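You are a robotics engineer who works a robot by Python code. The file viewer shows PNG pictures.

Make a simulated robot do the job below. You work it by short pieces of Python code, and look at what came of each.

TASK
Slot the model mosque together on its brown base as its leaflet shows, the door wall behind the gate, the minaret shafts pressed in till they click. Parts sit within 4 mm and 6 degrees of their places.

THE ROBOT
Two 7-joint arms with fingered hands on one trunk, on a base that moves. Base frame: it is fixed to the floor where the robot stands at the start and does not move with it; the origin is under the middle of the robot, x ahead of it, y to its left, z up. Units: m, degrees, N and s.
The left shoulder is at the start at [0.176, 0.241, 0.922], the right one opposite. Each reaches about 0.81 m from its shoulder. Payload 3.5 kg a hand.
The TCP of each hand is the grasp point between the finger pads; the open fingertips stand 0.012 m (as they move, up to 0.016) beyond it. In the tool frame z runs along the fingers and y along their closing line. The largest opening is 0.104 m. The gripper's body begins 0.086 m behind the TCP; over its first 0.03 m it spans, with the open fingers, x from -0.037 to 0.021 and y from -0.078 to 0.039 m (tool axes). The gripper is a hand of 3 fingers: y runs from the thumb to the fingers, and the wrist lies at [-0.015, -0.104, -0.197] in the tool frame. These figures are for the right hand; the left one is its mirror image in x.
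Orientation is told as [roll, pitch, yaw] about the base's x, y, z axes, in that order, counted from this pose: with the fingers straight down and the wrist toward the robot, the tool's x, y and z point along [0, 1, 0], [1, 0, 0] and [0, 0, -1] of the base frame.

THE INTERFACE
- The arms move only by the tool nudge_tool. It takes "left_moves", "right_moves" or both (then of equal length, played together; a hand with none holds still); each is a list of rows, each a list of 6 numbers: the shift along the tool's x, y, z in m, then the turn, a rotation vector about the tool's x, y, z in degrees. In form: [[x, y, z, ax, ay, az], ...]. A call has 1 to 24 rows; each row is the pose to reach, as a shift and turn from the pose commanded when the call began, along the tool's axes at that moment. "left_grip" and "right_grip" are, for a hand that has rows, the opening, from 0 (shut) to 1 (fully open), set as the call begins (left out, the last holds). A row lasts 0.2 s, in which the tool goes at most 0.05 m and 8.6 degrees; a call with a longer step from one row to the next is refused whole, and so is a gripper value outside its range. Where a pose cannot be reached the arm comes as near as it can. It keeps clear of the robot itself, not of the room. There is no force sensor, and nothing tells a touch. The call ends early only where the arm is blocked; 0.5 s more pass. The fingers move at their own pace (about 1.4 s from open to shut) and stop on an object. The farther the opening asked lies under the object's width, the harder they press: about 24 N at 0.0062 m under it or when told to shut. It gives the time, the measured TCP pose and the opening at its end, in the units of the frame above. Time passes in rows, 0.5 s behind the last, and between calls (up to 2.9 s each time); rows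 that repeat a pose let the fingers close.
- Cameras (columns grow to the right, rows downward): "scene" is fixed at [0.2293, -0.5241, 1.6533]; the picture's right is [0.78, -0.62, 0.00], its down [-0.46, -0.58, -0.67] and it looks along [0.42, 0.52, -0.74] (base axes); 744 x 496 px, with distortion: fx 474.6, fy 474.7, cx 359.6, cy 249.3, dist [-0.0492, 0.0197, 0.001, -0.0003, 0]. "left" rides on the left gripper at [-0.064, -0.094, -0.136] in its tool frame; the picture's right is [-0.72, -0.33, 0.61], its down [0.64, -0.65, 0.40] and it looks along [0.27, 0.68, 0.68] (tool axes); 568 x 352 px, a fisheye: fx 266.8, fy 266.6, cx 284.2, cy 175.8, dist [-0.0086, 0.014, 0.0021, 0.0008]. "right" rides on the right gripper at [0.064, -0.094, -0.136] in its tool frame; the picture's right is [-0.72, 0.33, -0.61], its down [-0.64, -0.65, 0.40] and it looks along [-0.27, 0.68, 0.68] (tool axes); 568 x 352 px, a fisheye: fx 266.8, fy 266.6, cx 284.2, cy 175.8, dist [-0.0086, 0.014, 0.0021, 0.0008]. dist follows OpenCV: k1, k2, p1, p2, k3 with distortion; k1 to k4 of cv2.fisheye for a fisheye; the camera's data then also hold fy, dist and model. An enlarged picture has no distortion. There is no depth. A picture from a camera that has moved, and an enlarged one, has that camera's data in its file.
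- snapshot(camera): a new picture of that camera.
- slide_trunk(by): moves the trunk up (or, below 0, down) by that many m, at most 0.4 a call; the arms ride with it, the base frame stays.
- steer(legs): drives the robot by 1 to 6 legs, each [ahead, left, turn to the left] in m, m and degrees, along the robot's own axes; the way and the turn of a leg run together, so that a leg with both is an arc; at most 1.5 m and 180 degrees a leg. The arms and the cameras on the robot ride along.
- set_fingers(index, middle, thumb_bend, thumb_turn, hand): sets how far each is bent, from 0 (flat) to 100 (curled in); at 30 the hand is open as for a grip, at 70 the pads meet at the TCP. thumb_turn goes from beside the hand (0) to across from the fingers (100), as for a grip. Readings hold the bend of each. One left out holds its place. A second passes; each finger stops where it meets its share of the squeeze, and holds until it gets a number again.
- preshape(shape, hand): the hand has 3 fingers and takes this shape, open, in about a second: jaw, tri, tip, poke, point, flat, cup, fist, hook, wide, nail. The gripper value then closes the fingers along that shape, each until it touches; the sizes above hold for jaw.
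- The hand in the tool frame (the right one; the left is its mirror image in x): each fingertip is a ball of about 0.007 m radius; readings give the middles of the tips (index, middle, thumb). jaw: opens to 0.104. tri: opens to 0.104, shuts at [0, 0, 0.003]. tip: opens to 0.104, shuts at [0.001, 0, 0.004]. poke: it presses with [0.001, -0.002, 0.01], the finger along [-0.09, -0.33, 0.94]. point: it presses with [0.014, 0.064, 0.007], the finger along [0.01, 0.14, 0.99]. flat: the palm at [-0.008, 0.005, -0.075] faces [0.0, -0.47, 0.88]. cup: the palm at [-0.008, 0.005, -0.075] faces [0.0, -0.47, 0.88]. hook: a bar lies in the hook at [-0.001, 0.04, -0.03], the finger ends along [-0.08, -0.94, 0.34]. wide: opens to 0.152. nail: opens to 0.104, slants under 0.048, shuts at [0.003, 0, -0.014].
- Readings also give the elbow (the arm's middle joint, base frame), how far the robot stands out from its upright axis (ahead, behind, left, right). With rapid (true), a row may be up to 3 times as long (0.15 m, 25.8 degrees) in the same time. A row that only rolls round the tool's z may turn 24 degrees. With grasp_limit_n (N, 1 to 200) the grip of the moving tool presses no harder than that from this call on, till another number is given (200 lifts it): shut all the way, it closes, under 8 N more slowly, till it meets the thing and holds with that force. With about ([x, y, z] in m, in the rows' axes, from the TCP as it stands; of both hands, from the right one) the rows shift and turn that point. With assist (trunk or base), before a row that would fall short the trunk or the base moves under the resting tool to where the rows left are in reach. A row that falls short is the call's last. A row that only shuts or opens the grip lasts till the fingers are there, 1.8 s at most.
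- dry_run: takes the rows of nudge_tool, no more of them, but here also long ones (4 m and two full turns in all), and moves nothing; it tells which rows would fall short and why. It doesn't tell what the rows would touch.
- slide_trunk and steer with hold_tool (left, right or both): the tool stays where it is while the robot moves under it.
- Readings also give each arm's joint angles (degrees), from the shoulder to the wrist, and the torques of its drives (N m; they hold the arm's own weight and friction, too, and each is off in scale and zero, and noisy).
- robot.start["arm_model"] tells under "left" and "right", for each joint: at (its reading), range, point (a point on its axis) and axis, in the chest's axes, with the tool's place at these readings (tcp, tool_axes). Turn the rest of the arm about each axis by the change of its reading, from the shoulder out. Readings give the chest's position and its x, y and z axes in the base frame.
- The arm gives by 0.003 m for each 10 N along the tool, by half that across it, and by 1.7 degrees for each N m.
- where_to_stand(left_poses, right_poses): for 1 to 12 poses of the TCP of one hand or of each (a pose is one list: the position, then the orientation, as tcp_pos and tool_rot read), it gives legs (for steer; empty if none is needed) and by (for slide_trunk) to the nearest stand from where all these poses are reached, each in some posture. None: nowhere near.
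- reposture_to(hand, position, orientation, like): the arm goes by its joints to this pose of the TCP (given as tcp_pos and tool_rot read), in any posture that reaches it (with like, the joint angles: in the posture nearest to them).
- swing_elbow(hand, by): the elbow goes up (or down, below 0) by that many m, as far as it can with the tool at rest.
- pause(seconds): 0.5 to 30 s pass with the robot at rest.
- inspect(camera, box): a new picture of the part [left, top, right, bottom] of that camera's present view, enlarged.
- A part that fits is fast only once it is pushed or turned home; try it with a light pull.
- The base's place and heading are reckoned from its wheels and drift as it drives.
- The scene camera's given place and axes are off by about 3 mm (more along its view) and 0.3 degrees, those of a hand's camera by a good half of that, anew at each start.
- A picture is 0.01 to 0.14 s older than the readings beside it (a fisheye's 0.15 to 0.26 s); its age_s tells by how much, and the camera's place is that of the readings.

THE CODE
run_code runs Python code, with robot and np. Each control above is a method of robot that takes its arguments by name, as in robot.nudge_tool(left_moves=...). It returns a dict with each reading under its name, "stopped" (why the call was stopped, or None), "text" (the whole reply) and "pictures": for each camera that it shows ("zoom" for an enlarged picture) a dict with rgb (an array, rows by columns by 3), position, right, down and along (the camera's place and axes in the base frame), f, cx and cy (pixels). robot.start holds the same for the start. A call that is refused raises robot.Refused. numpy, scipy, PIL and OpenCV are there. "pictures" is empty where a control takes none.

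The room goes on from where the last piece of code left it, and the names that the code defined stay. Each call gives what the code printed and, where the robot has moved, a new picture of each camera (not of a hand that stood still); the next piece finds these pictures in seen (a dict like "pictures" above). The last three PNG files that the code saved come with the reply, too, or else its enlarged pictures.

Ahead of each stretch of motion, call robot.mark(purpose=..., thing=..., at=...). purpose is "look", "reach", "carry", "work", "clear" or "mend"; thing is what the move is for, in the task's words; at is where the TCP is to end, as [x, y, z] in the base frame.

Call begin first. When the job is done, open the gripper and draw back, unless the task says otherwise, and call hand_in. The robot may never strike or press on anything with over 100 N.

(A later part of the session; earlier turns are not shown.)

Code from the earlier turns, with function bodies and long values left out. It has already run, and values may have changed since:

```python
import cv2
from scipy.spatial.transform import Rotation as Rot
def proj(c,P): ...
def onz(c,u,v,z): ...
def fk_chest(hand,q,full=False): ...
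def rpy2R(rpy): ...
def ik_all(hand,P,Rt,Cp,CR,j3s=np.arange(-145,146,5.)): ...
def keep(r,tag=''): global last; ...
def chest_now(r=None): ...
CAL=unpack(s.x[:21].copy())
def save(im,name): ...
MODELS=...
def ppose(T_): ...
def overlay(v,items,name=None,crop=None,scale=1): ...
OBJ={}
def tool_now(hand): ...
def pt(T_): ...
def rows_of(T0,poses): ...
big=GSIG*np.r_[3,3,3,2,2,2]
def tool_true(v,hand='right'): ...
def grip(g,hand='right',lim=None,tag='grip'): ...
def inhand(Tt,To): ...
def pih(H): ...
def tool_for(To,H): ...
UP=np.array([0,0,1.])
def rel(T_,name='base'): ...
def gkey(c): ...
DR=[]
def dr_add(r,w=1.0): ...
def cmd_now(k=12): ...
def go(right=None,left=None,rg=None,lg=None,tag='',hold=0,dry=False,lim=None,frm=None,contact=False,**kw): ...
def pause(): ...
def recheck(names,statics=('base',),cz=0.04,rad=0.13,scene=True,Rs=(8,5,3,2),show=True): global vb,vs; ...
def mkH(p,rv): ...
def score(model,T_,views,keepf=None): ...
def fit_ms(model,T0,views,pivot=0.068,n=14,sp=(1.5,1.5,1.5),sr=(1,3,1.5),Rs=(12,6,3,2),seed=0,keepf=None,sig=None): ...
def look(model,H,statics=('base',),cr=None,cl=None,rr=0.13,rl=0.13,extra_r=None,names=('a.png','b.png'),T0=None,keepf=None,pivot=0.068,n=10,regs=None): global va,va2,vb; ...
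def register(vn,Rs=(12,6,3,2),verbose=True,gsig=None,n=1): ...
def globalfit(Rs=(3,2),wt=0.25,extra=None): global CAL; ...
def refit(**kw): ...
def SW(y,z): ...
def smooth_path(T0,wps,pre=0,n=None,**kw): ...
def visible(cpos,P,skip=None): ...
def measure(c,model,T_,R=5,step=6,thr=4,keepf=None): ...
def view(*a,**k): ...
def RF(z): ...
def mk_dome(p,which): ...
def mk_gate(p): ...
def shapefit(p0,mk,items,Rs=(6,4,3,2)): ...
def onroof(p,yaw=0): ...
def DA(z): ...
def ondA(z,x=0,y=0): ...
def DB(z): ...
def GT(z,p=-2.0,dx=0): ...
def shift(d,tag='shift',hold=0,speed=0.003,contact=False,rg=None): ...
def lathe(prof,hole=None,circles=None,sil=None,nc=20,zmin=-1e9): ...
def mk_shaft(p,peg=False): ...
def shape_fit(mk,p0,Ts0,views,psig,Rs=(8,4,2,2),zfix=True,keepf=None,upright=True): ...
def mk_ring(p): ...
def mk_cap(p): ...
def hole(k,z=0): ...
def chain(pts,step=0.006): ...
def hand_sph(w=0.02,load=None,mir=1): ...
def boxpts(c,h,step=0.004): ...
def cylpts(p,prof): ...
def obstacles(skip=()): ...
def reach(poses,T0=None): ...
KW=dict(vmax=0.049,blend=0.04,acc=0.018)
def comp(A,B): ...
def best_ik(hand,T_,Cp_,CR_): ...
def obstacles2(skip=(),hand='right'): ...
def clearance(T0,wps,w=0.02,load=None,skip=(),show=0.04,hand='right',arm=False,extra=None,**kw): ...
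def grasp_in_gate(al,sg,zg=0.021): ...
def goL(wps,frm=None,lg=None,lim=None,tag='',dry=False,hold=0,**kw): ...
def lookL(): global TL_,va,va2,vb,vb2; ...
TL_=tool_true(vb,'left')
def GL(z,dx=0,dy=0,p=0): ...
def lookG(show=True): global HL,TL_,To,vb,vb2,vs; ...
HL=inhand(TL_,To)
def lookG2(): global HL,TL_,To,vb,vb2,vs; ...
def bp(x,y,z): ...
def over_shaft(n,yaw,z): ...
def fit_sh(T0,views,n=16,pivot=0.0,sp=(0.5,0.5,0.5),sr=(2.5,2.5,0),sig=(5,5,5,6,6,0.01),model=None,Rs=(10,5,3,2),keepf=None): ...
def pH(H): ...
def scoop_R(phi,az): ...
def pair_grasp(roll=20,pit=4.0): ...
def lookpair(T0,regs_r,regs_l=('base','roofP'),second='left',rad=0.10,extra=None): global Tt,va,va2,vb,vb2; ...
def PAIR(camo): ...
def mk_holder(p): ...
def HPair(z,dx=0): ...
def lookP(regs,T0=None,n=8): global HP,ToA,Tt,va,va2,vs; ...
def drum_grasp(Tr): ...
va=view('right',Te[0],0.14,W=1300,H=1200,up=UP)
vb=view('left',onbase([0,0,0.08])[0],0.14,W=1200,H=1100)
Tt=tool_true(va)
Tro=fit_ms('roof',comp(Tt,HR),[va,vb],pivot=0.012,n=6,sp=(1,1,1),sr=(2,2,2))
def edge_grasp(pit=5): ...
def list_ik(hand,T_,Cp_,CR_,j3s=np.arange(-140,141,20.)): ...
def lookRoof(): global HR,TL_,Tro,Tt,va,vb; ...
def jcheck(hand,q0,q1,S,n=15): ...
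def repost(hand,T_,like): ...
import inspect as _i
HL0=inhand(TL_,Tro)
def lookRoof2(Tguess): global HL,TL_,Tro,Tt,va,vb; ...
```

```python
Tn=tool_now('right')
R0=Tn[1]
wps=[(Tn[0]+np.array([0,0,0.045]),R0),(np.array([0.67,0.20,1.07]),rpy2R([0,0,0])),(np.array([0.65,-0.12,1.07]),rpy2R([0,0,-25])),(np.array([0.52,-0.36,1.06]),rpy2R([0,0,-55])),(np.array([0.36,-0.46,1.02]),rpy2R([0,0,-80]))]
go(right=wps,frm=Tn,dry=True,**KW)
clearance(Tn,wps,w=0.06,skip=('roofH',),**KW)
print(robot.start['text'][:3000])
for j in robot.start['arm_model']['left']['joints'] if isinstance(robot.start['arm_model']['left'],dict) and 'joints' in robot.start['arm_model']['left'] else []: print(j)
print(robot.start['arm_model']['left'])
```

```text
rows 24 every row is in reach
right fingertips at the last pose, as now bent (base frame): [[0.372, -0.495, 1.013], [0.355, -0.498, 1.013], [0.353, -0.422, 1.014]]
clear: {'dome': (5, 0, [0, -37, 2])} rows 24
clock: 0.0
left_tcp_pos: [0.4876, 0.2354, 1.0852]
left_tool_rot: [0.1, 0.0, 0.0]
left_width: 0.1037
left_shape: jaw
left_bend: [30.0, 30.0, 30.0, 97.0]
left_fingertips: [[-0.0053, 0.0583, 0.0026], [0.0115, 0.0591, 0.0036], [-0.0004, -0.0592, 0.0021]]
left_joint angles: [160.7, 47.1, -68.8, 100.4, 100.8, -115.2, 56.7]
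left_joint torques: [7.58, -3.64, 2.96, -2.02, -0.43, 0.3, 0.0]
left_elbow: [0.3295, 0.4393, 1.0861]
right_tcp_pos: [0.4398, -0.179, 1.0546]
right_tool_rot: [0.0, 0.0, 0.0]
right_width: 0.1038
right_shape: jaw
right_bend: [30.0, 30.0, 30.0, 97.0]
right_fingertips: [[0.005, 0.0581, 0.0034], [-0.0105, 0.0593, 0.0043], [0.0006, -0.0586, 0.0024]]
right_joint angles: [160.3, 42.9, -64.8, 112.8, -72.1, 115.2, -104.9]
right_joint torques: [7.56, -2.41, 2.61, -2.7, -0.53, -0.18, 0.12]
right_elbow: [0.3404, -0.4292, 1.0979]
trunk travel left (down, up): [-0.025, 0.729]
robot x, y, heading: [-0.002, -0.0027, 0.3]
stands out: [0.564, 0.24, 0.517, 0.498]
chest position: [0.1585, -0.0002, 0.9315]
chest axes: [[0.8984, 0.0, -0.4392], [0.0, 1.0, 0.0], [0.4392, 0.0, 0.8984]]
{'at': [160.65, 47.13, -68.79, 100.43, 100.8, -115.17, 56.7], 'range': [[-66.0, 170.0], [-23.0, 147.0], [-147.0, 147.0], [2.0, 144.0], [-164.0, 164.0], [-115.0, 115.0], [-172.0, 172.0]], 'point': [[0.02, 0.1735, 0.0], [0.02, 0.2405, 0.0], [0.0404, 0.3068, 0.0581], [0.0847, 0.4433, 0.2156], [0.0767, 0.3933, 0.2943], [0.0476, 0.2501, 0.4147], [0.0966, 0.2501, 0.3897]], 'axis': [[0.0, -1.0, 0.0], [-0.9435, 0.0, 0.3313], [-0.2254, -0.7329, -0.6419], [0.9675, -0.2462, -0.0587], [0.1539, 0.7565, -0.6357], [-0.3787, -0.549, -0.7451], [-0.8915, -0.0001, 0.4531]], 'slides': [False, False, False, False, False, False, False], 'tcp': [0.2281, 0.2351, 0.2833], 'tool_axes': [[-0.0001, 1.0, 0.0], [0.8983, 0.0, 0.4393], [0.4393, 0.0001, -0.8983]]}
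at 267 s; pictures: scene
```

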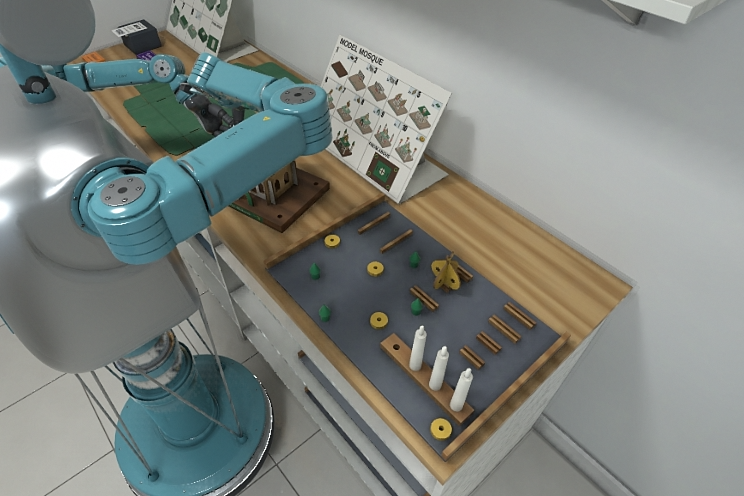

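```python
wps=[(Tn[0]+np.array([0,0,0.06]),R0),(np.array([0.67,0.20,1.075]),rpy2R([0,0,0])),(np.array([0.65,-0.10,1.07]),rpy2R([0,0,-25])),(np.array([0.52,-0.33,1.06]),rpy2R([0,0,-53])),(np.array([0.38,-0.42,1.02]),rpy2R([0,0,-78]))]
robot.mark(purpose='mend',thing='roof handed to the left hand; floor by the fallen shaft',at=[0.38,-0.42,1.02])
r=go(right=wps,frm=Tn,**KW)
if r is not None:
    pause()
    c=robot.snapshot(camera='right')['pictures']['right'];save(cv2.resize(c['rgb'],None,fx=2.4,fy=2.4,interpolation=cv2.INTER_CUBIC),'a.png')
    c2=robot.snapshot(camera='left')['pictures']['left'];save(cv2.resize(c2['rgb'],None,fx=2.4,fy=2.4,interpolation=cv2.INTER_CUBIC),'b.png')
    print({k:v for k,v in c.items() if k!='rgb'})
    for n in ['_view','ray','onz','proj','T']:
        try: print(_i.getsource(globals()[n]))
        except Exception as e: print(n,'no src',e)
```

```text
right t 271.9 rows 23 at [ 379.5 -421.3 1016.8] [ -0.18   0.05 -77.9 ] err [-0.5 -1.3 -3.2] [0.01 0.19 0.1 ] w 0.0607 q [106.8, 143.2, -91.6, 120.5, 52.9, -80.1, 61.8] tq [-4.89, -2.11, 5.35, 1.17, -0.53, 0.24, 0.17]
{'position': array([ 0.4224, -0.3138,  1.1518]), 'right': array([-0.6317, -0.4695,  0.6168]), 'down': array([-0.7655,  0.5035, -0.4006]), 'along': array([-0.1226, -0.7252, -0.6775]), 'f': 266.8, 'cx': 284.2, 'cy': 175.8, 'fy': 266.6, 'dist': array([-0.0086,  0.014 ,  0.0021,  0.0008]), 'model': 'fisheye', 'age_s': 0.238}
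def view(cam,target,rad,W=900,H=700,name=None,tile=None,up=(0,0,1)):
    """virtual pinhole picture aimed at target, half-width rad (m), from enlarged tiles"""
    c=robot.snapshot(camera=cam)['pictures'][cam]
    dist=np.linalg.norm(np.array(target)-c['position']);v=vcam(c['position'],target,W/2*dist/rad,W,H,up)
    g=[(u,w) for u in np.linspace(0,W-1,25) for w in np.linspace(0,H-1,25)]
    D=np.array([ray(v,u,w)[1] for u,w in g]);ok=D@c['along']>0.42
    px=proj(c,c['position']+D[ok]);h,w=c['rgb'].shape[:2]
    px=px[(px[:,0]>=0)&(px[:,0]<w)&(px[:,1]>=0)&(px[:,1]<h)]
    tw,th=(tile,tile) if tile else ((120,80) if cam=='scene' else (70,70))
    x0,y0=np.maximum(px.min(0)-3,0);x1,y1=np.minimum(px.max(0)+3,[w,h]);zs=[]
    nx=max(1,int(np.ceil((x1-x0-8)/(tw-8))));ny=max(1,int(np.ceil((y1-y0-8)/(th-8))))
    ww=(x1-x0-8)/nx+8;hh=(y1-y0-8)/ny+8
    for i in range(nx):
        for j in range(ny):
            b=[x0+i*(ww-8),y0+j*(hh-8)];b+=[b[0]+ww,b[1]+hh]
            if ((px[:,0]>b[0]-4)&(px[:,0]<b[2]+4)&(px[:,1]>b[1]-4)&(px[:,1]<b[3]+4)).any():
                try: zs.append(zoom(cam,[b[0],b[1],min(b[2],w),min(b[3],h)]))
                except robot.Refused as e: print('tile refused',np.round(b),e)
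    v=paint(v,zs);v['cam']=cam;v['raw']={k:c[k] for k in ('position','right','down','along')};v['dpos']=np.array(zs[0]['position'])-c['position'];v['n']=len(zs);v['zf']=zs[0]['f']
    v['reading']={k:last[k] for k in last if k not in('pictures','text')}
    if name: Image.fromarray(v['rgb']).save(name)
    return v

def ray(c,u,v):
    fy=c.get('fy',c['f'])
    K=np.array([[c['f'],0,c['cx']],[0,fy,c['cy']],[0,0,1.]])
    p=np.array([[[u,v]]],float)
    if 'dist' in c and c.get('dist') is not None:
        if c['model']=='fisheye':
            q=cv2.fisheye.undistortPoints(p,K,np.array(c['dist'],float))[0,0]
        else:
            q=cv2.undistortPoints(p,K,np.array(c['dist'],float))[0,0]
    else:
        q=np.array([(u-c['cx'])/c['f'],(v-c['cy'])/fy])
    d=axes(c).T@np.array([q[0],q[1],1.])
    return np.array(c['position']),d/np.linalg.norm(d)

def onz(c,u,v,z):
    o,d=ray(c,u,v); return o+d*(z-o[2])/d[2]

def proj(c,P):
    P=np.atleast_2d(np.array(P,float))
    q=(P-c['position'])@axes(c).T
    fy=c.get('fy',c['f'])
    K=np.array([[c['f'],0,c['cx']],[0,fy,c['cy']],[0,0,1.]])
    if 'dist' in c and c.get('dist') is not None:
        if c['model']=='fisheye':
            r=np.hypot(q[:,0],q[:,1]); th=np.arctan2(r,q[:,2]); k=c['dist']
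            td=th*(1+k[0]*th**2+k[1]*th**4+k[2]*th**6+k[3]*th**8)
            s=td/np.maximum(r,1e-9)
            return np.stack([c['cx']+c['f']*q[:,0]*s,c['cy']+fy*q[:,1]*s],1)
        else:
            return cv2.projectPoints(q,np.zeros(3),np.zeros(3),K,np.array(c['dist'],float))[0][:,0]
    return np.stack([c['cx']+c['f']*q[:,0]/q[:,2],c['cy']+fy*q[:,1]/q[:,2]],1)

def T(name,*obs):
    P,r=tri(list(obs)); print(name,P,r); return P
at 272 s; pictures: scene, right, a.png, b.png
```

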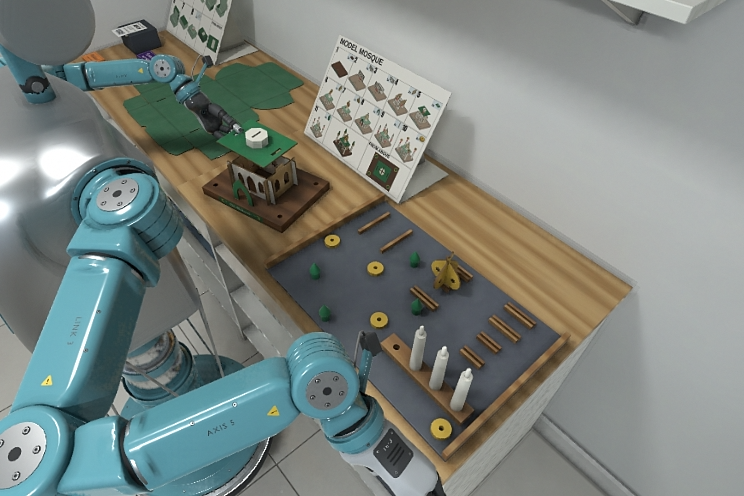

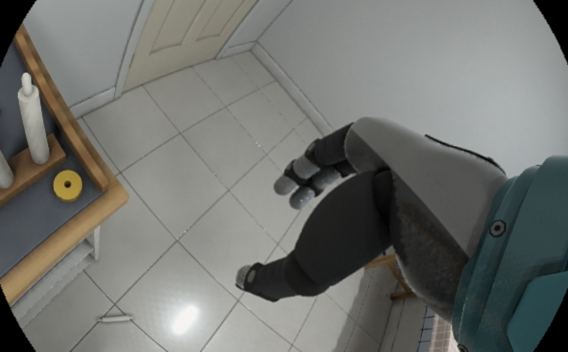

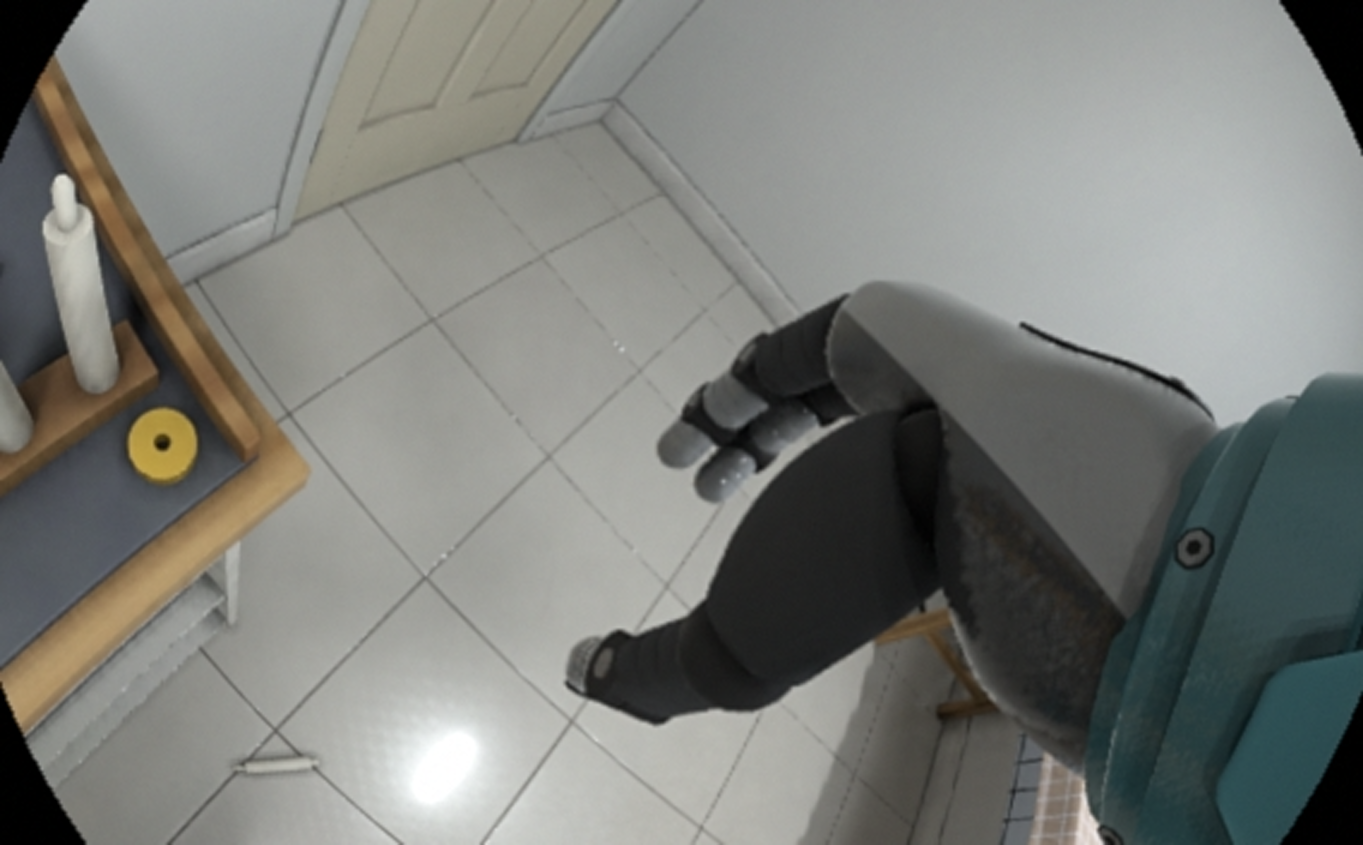

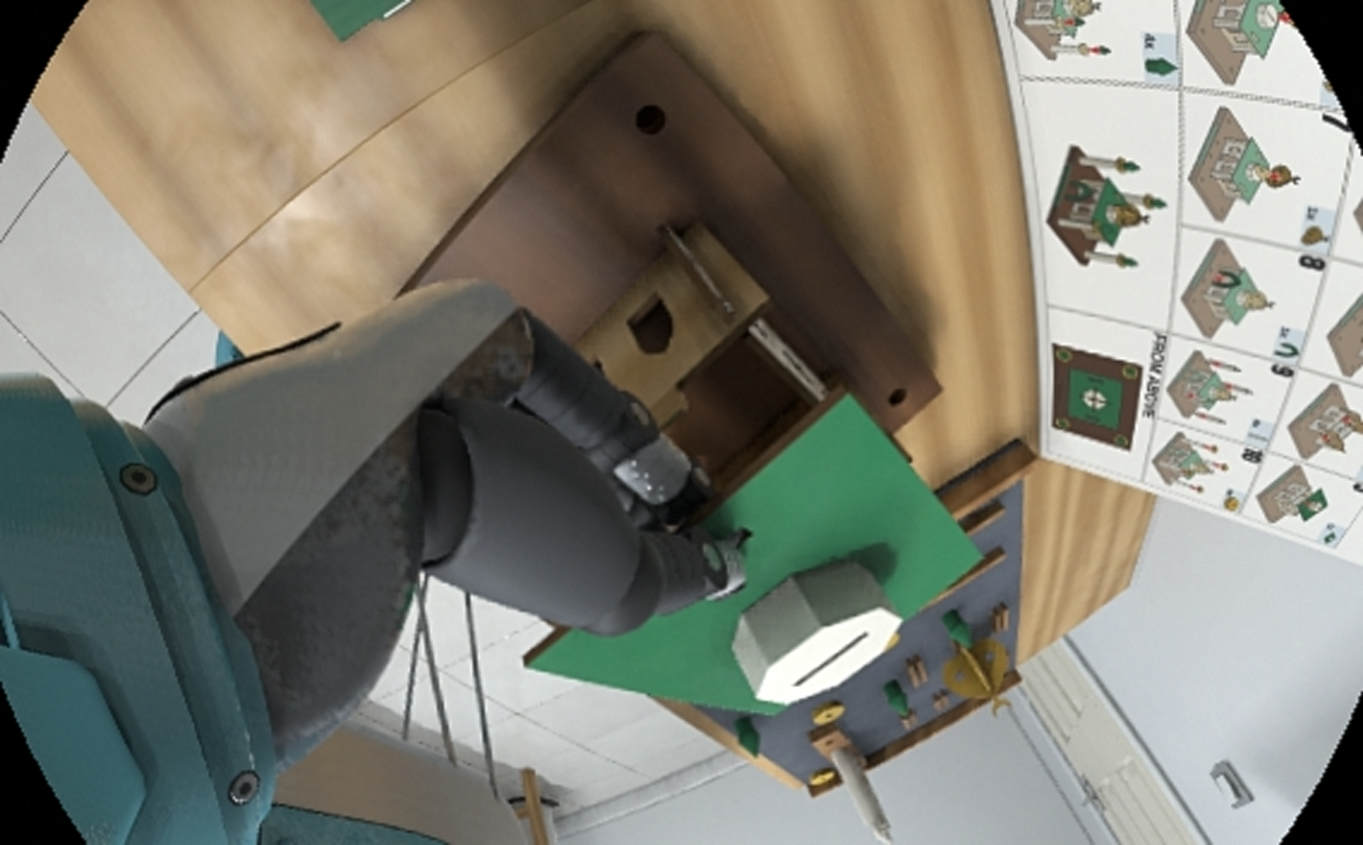

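```python
def floormap(c,x0,x1,y0,y1,res=0.002,z=0.0,grid=0.1,name=None,img=None):
    xs=np.arange(x1,x0,-res);ys=np.arange(y1,y0,-res);X,Y=np.meshgrid(xs,ys,indexing='ij')
    P=np.c_[X.ravel(),Y.ravel(),np.full(X.size,z)];px=proj(c,P).astype(np.float32);ok=((P-c['position'])@c['along']>0.02)
    px[~ok]=-10
    im=cv2.remap(c['rgb'] if img is None else img,px[:,0].reshape(X.shape),px[:,1].reshape(X.shape),cv2.INTER_LINEAR).copy()
    if grid:
        for gx in np.arange(np.ceil(x0/grid)*grid,x1,grid):
            i=int((x1-gx)/res);cv2.line(im,(0,i),(12,i),(255,0,0),1);cv2.putText(im,'%.2f'%gx,(14,i+4),0,0.4,(255,0,0),1)
            for gy in np.arange(np.ceil(y0/grid)*grid,y1,grid): cv2.circle(im,(int((y1-gy)/res),i),1,(255,0,0),-1)
        for gy in np.arange(np.ceil(y0/grid)*grid,y1,grid):
            j=int((y1-gy)/res);cv2.putText(im,'%.2f'%gy,(j-18,12),0,0.35,(0,0,255),1)
    if name: save(im,name)
    return im
floormap(c,-0.9,1.3,-2.0,0.1,name='a.png')
vf=view('right',[0.42,-0.34,0.0],0.22,W=1300,H=1100,up=(1,0,0),name='b.png')
cL=c2
floormap(c2,-0.9,1.3,-2.0,0.4,name='c.png')
```

```text
at 272 s; pictures: a.png, b.png, c.png
```

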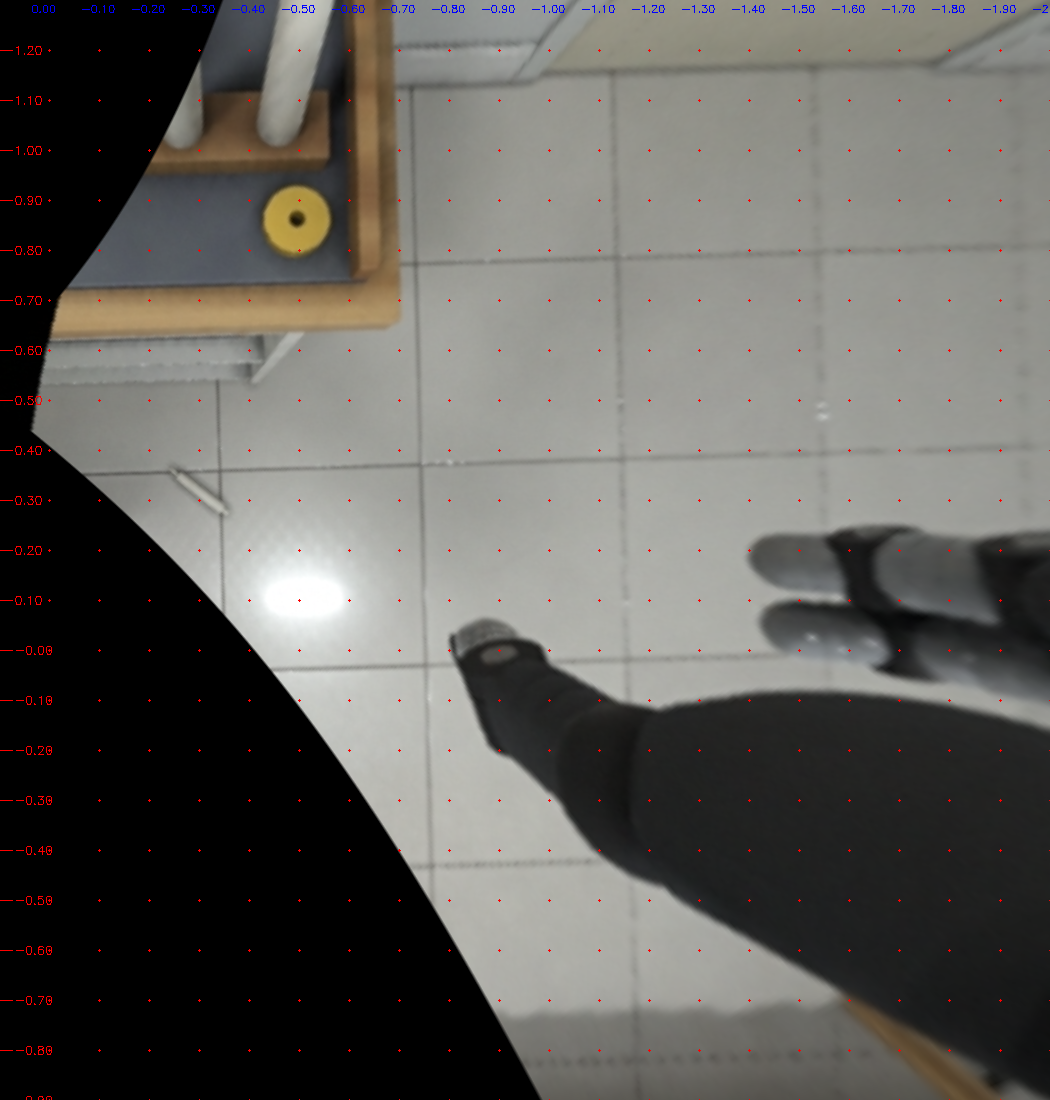

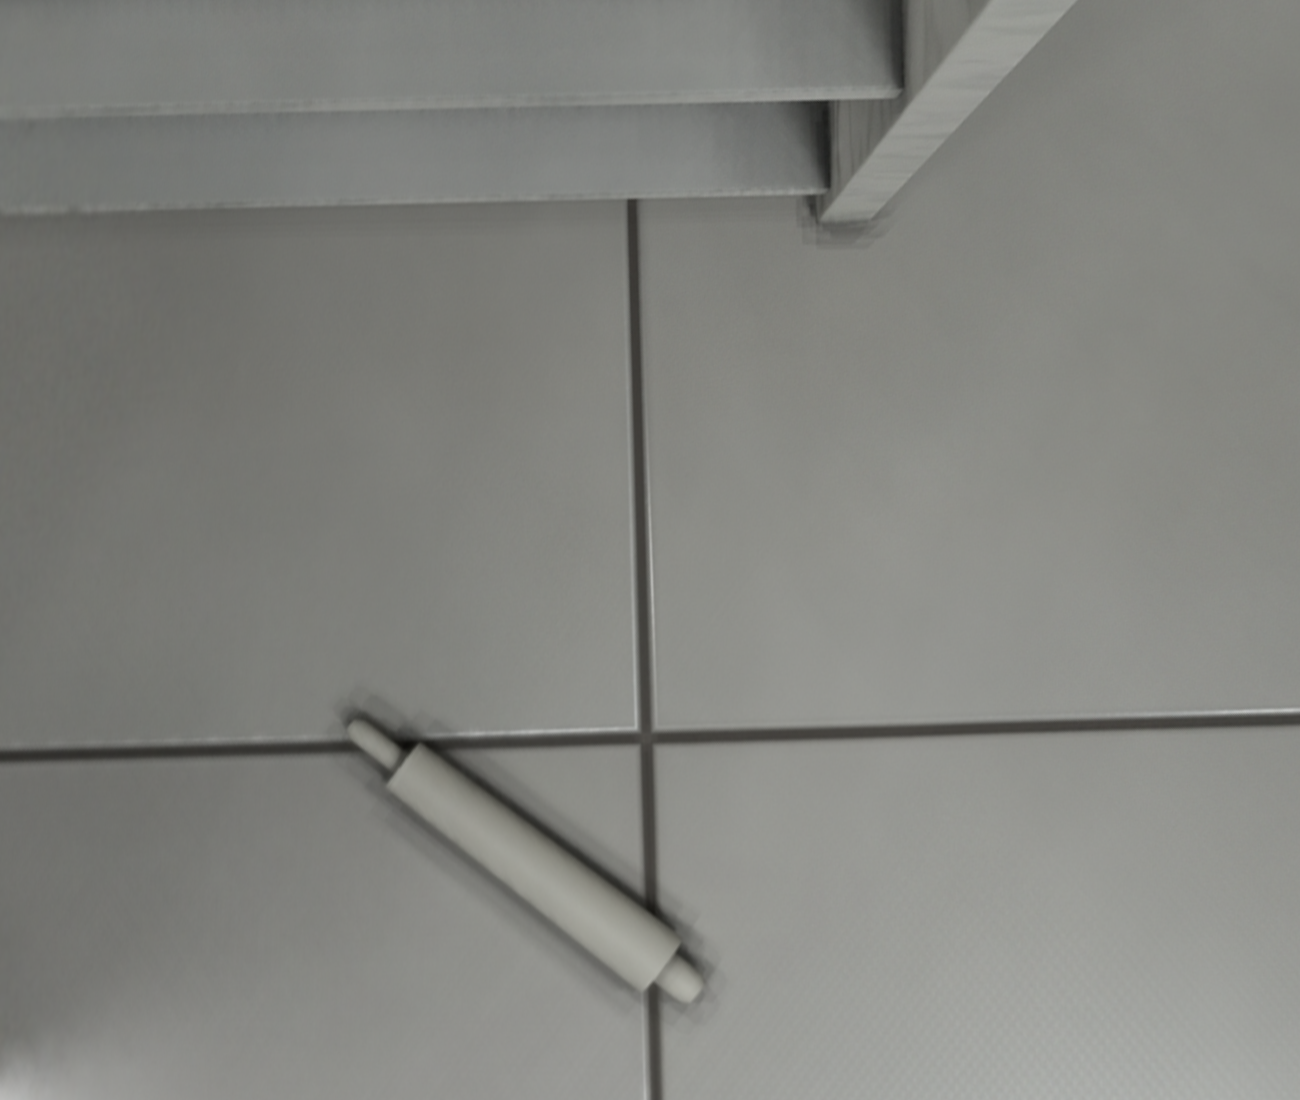

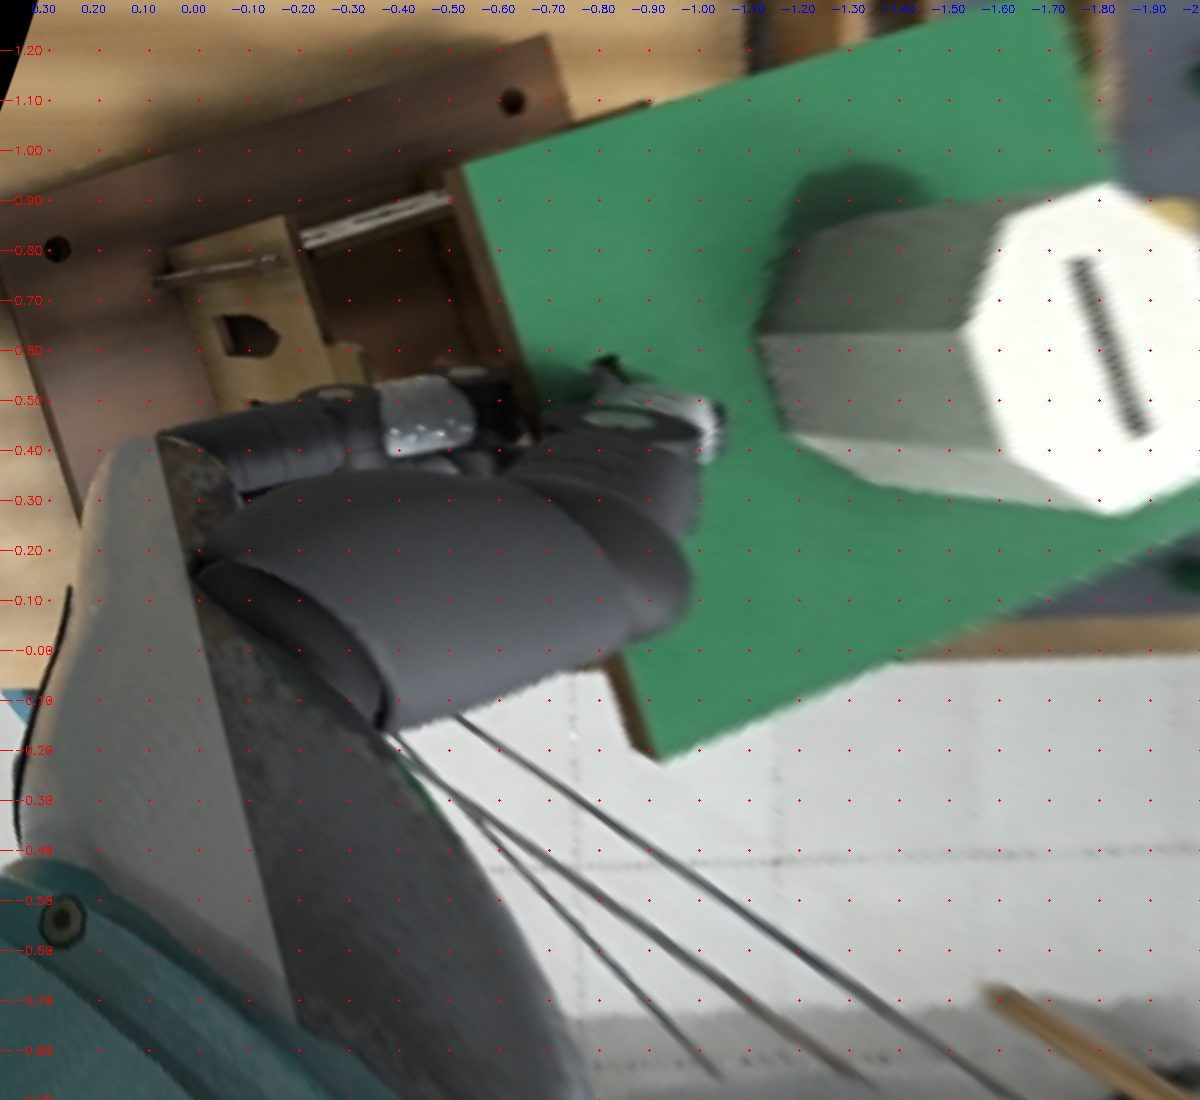

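```python
Ci=onz(vf,822,222,0);Co=onz(vf,873,219,0);print('inner',Ci,'outer',Co)
G0=onz(vf,646,737,0);Ga=onz(vf,0,753,0);Gb=onz(vf,1299,719,0);Gc=onz(vf,632,200,0);Gd=onz(vf,656,1099,0)
print('grid',G0,np.degrees(np.arctan2(*(Ga-Gb)[[1,0]])),np.degrees(np.arctan2(*(Gc-Gd)[[1,0]])))
sh_=onz(vf,402,765,0.0095);ft_=onz(vf,662,968,0.0115);print(sh_,ft_,np.linalg.norm(sh_-ft_),np.degrees(np.arctan2(*(sh_-ft_)[[1,0]])))
print('pin tip',onz(vf,351,723,0.009),'peg tip',onz(vf,696,996,0.0115))
print('counter corner',onz(c,308/2.4,466/2.4,0.822))
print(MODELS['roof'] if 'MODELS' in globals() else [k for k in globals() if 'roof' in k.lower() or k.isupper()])
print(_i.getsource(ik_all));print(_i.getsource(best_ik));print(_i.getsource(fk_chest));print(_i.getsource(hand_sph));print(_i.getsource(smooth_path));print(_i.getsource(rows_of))
```

```text
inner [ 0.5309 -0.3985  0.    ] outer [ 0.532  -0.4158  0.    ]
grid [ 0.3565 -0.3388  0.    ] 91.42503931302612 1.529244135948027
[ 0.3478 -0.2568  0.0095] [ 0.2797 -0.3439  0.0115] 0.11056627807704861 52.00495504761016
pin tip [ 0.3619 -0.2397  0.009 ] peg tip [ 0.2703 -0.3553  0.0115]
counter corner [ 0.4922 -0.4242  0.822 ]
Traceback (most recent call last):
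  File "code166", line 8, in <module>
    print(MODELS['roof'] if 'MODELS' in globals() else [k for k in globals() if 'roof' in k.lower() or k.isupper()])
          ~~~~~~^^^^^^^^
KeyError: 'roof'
at 272 s; pictures: none, as the robot has not moved
```

```python
Cp0=np.array(robot.start['chest position']) if 'chest position' in robot.start else None
def low_chest(x,y,h,dz=0.0):
    b=np.radians(27.7-dz*66);CRl=np.array([[np.cos(b),0,np.sin(b)],[0,1,0],[-np.sin(b),0,np.cos(b)]]);Rh=Rot.from_euler('z',h,degrees=True).as_matrix()
    return np.array([x,y,0])+Rh@np.array([0.168-dz*0.38,0,0.906+dz]),Rh@CRl
TIP=np.array([0,-0.076,-0.006])
def plate(tip,psi,az,roll=0):
    a=np.radians(az);u=np.array([np.cos(a),np.sin(a),0]);p=np.radians(psi)
    d=u*np.sin(p)-UP*np.cos(p);n=u*np.cos(p)+UP*np.sin(p);R_=np.c_[np.cross(-d,n),-d,n]
    if roll: R_=Rot.from_rotvec(u*np.radians(roll)).as_matrix()@R_
    return np.array(tip,float)-R_@TIP,R_
def ptool(tip,psi,az,H=None,roll=0): return tool_for(plate(tip,psi,az,roll),HL if H is None else H)
WLv=np.array([0.015,-0.104,-0.197])
def showik(T_,ch,sel=lambda q:True):
    W=T_[0]+T_[1]@WLv;S=ch[0]+ch[1]@np.array([0.02,0.2405,0]);s=[x for x in ik_all('left',T_[0],T_[1],*ch,j3s=np.arange(-140,141,20.)) if sel(x[0])]
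    print('wrist',np.round(W,3),'stretch',round(np.linalg.norm(W-S),3),'n',len(s))
    return s
ch1=low_chest(0.115,-0.594,-10)
for nm,a in [('p1',([0.295,-0.285,0.003],22,-38)),('p1e',([0.40,-0.35,0.003],22,-27)),('ax',([0.44,-0.28,0.003],22,-117)),('axb',([0.44,-0.28,0.003],15,63)),('p3',([0.50,-0.46,0.003],35,-10))]:
    print(nm,end=' ');s=showik(ptool(*a),ch1)
    for x in s:
        if x[1]>8: print('   ',np.round(x[0]).astype(int),np.round(x[2],2))
```

```text
p1 wrist [ 0.276 -0.287  0.352] stretch 0.558 n 22
    [  30   28 -120   45   19  -21 -109] [ 0.36 -0.27  0.62]
    [  23   31 -100   45   19  -23 -127] [ 0.34 -0.26  0.62]
    [  16   31  -80   45   18  -26 -143] [ 0.31 -0.25  0.63]
    [   8   28  -60   45   15  -28 -158] [ 0.28 -0.26  0.63]
    [ -3  10   0  45   1 -31 154] [ 0.23 -0.32  0.63]
    [ -1   2  20  45  -4 -31 138] [ 0.22 -0.35  0.62]
    [  3  -5  40  45 -10 -30 121] [ 0.23 -0.38  0.61]
    [  8 -10  60  45 -14 -28 104] [ 0.25 -0.4   0.61]
    [ 16 -12  80  45 -17 -26  88] [ 0.28 -0.41  0.6 ]
    [ 23 -12 100  45 -19 -24  70] [ 0.3  -0.42  0.6 ]
    [ 30 -10 120  45 -19 -21  50] [ 0.33 -0.41  0.59]
p1e wrist [ 0.381 -0.356  0.352] stretch 0.548 n 26
    [  44   26 -120   52   48  -27 -125] [ 0.42 -0.29  0.62]
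    [  44   26 -120   52 -132   27   55] [ 0.42 -0.29  0.62]
    [  36   29 -100   52   42  -33 -136] [ 0.39 -0.28  0.62]
    [  36   29 -100   52 -138   33   44] [ 0.39 -0.28  0.62]
    [  27   29  -80   52   35  -38 -147] [ 0.36 -0.27  0.62]
    [  27   29  -80   52 -145   38   33] [ 0.36 -0.27  0.62]
    [  19   26  -60   52   27  -42 -158] [ 0.33 -0.28  0.62]
    [  19   26  -60   52 -153   42   22] [ 0.33 -0.28  0.62]
    [  8  -4  20  52 -12 -47 152] [ 0.26 -0.39  0.6 ]
    [ 13 -12  40  52 -22 -44 139] [ 0.28 -0.42  0.6 ]
ax wrist [ 0.434 -0.261  0.352] stretch 0.568 n 14
    [ 32  33 -80  38   2 -23 151] [ 0.39 -0.26  0.63]
    [ 26  31 -60  38   0 -23 136] [ 0.37 -0.26  0.62]
    [ 21  27 -40  38  -3 -23 120] [ 0.35 -0.27  0.62]
    [ 17  22 -20  38  -6 -22 102] [ 0.33 -0.28  0.61]
    [ 16  15   0  38  -8 -21  84] [ 0.32 -0.31  0.61]
    [ 17   9  20  38  -9 -20  64] [ 0.32 -0.33  0.6 ]
    [ 21   3  40  38 -10 -19  43] [ 0.33 -0.35  0.6 ]
    [ 26  -1  60  38  -9 -18  21] [ 0.35 -0.37  0.59]
    [ 32  -3  80  38  -6 -17  -2] [ 0.37 -0.38  0.6 ]
    [ 38  -3 100  38  -3 -17 -26] [ 0.39 -0.39  0.6 ]
    [ 44  -1 120  38   1 -17 -51] [ 0.41 -0.38  0.6 ]
axb wrist [ 0.465 -0.261  0.351] stretch 0.575 n 24
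    [  46   28 -120   31    2   27    7] [ 0.43 -0.28  0.63]
    [  41   30 -100   31  155  -28 -162] [ 0.42 -0.28  0.63]
    [  41   30 -100   31  -25   28   18] [ 0.42 -0.28  0.63]
    [  36   30  -80   31  131  -31 -154] [ 0.4  -0.27  0.62]
    [ 36  30 -80  31 -49  31  26] [ 0.4  -0.27  0.62]
    [  31   28  -60   31  110  -35 -149] [ 0.39 -0.28  0.62]
    [ 31  28 -60  31 -70  35  31] [ 0.39 -0.28  0.62]
    [  27   25  -40   31   91  -41 -148] [ 0.37 -0.28  0.62]
    [ 27  25 -40  31 -89  41  32] [ 0.37 -0.28  0.62]
    [  24   21  -20   31   73  -46 -149] [ 0.36 -0.29  0.61]
    [  24   21  -20   31 -107   46   31] [ 0.36 -0.29  0.61]
    [  23   16    0   31   55  -51 -152] [ 0.36 -0.31  0.6 ]
    [  23   16    0   31 -125   51   28] [ 0.36 -0.31  0.6 ]
    [  24   10   20   31   38  -55 -157] [ 0.36 -0.33  0.6 ]
    [  24   10   20   31 -142   55   23] [ 0.36 -0.33  0.6 ]
    [  27    6   40   31   21  -58 -163] [ 0.36 -0.34  0.6 ]
    [ 41   0 100  31 151  57  -3] [ 0.41 -0.37  0.6 ]
    [ 46   2 120  31 134  53  -8] [ 0.42 -0.37  0.61]
p3 wrist [ 0.407 -0.458  0.34 ] stretch 0.565 n 21
    [  45   11 -120   40   38  -24  -96] [ 0.42 -0.37  0.61]
    [  45   11 -120   40 -142   24   84] [ 0.42 -0.37  0.61]
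    [  39   13 -100   40   32  -28 -109] [ 0.4  -0.36  0.6 ]
    [  39   13 -100   40 -148   28   71] [ 0.4  -0.36  0.6 ]
    [  32   13  -80   40   24  -31 -121] [ 0.38 -0.35  0.6 ]
    [  26   11  -60   40   16  -34 -133] [ 0.35 -0.36  0.6 ]
    [  21    7  -40   40    7  -35 -146] [ 0.33 -0.37  0.59]
    [  18    1  -20   40   -2  -36 -158] [ 0.31 -0.39  0.59]
at 272 s; pictures: none, as the robot has not moved
```

```python
SAVE0={'OBJ':{k:(v[0].copy(),v[1].copy()) if isinstance(v,tuple) else v for k,v in OBJ.items()},'F0':CAL['F0'] if 'F0' in CAL else None,'stand':last['robot x, y, heading']}
robot.mark(purpose='mend',thing='fallen minaret shaft',at=[0.34,-0.50,0.985])
r=keep(robot.steer(legs=[[-0.29,0,0],[0.0,-0.72,-16.5]]),'drive to the fallen shaft');DR.clear()
print(r['stopped'],r['robot x, y, heading'],r['left_tcp_pos'],r['left_tool_rot'],r['left_fingertips'],r['stands out'])
print(r['left_joint angles'],r['right_joint angles'])
```

```text
None [-0.1284, -0.4964, -11.4] [0.3426, -0.4433, 0.9825] [-16.7, 83.5, 73.6] [[-0.0057, 0.004, 0.0041], [0.0138, 0.004, 0.0029], [0.0014, -0.008, 0.0032]] [0.499, 0.24, 0.574, 0.75]
[43.3, 62.4, -46.8, 115.2, -83.4, 55.3, -44.3] [106.8, 143.1, -91.6, 120.4, 52.8, -80.1, 61.7]
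at 278 s; pictures: scene, right, left
```

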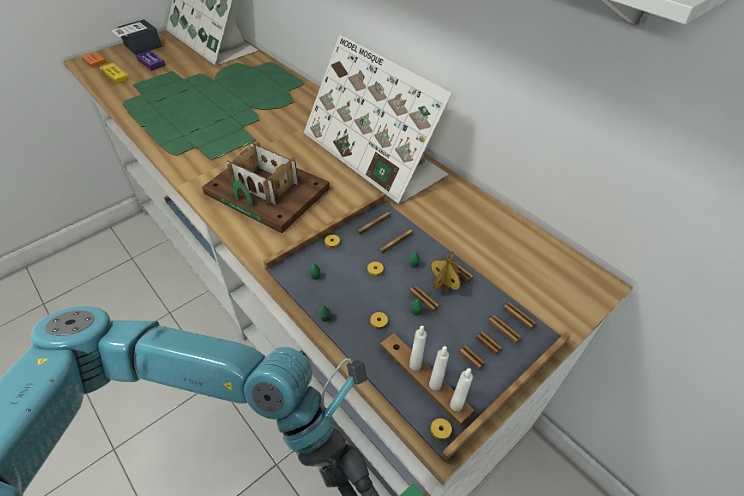

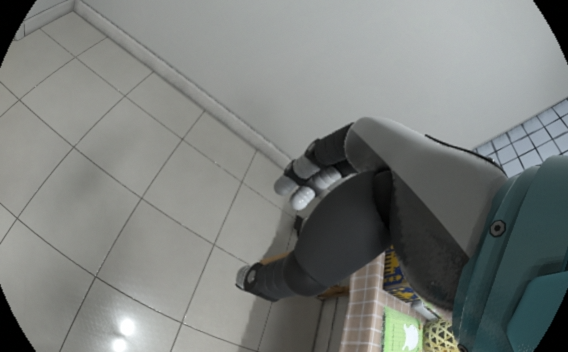

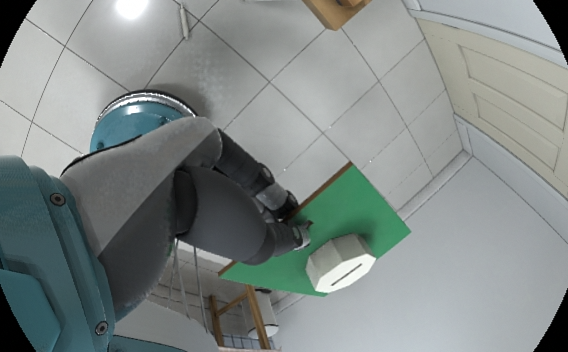

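```python
pause()
print(last['left_fingertips'],last['left_bend'])
def lookH(name='a.png',n=6,sp=(1,1,1),sr=(3,2,2),rad=0.12,extra=()):
    """roof pose in the left hand, from the left camera"""
    global HL,TLn,vh,Tro
    TLn=tool_now('left');Tg=comp(TLn,HL)
    vh=view('left',Tg[0]-Tg[1][:,1]*0.02,rad,W=1300,H=1100,up=-Tg[1][:,1]);vh['occ']=False;TLn=tool_true(vh,'left')
    Tro=fit_ms('roof',comp(TLn,HL),[vh],pivot=0.0,n=n,sp=sp,sr=sr);HL=inhand(TLn,Tro);print('in hand',*ppose(HL),'tips',last['left_fingertips'])
    if name: save(overlay(vh,[('roof',Tro)]+list(extra)),name)
lookH()
q0=np.array(last['left_joint angles']);Cp,CR=chest_now();bx,by,bh=last['robot x, y, heading']
def RB(p): return np.array([bx,by,0])+Rot.from_euler('z',bh,degrees=True).as_matrix()@np.array(p,float)
Th=ptool(RB([0.25,0.30,0.42]),22,bh-28)
print(pt(Th))
s=showik(Th,(Cp,CR),lambda q:q[5]<0 and q[2]<-50)
RS=np.array([[x,y,z,0] for x in(-0.061,0.061) for y in (-0.076,0.076) for z in (0,)])[:,:3]@HL[1].T+HL[0]
SL=np.concatenate([hand_sph(0.005,None,-1),np.c_[RS,np.full(4,0.005)]])
for x in s:
    o=jcheck('left',q0,x[0],SL,n=21);Q=np.array([k[2] for k in o]);rr=np.hypot(Q[...,0]-bx,Q[...,1]-by)-SL[:,3]
    print(np.round(x[0]),np.round(x[2],2),'max x',round((Q[...,0]+SL[:,3]).max(),3),'min r',round(rr.min(),3),'min z',round(Q[...,2].min(),3))
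```

```text
[[-0.0057, 0.004, 0.0041], [0.0138, 0.004, 0.0029], [0.0014, -0.008, 0.0032]] [70.0, 71.0, 70.0, 100.0]
scores [437, 437, 245, 245, 201, 122] [ 338.24 -507.53  980.83] [ 4.92  0.11 -0.5 ]
in hand [ 4.51 -5.37 63.35] [-91.23  -0.76 178.12] tips [[-0.0057, 0.004, 0.0041], [0.0138, 0.004, 0.0029], [0.0014, -0.008, 0.0032]]
(array([ 139.5, -217.2,  550.2]), array([ -1.47,  20.73, 138.59]))
wrist [ 0.147 -0.251  0.771] stretch 0.476 n 5
[  55.   36. -140.   82.   52.  -35. -126.] [ 0.19 -0.15  1.03] max x 0.431 min r 0.297 min z 0.422
[  45.   43. -120.   82.   49.  -44. -137.] [ 0.15 -0.12  1.02] max x 0.484 min r 0.317 min z 0.422
[  32.   46. -100.   82.   44.  -51. -146.] [ 0.12 -0.1   1.01] max x 0.531 min r 0.317 min z 0.422
[  20.   46.  -80.   82.   39.  -58. -155.] [ 0.08 -0.09  0.99] max x 0.564 min r 0.317 min z 0.422
[   8.   43.  -60.   82.   32.  -64. -165.] [ 0.04 -0.1   0.98] max x 0.59 min r 0.317 min z 0.422
at 278 s; pictures: scene, a.png
```

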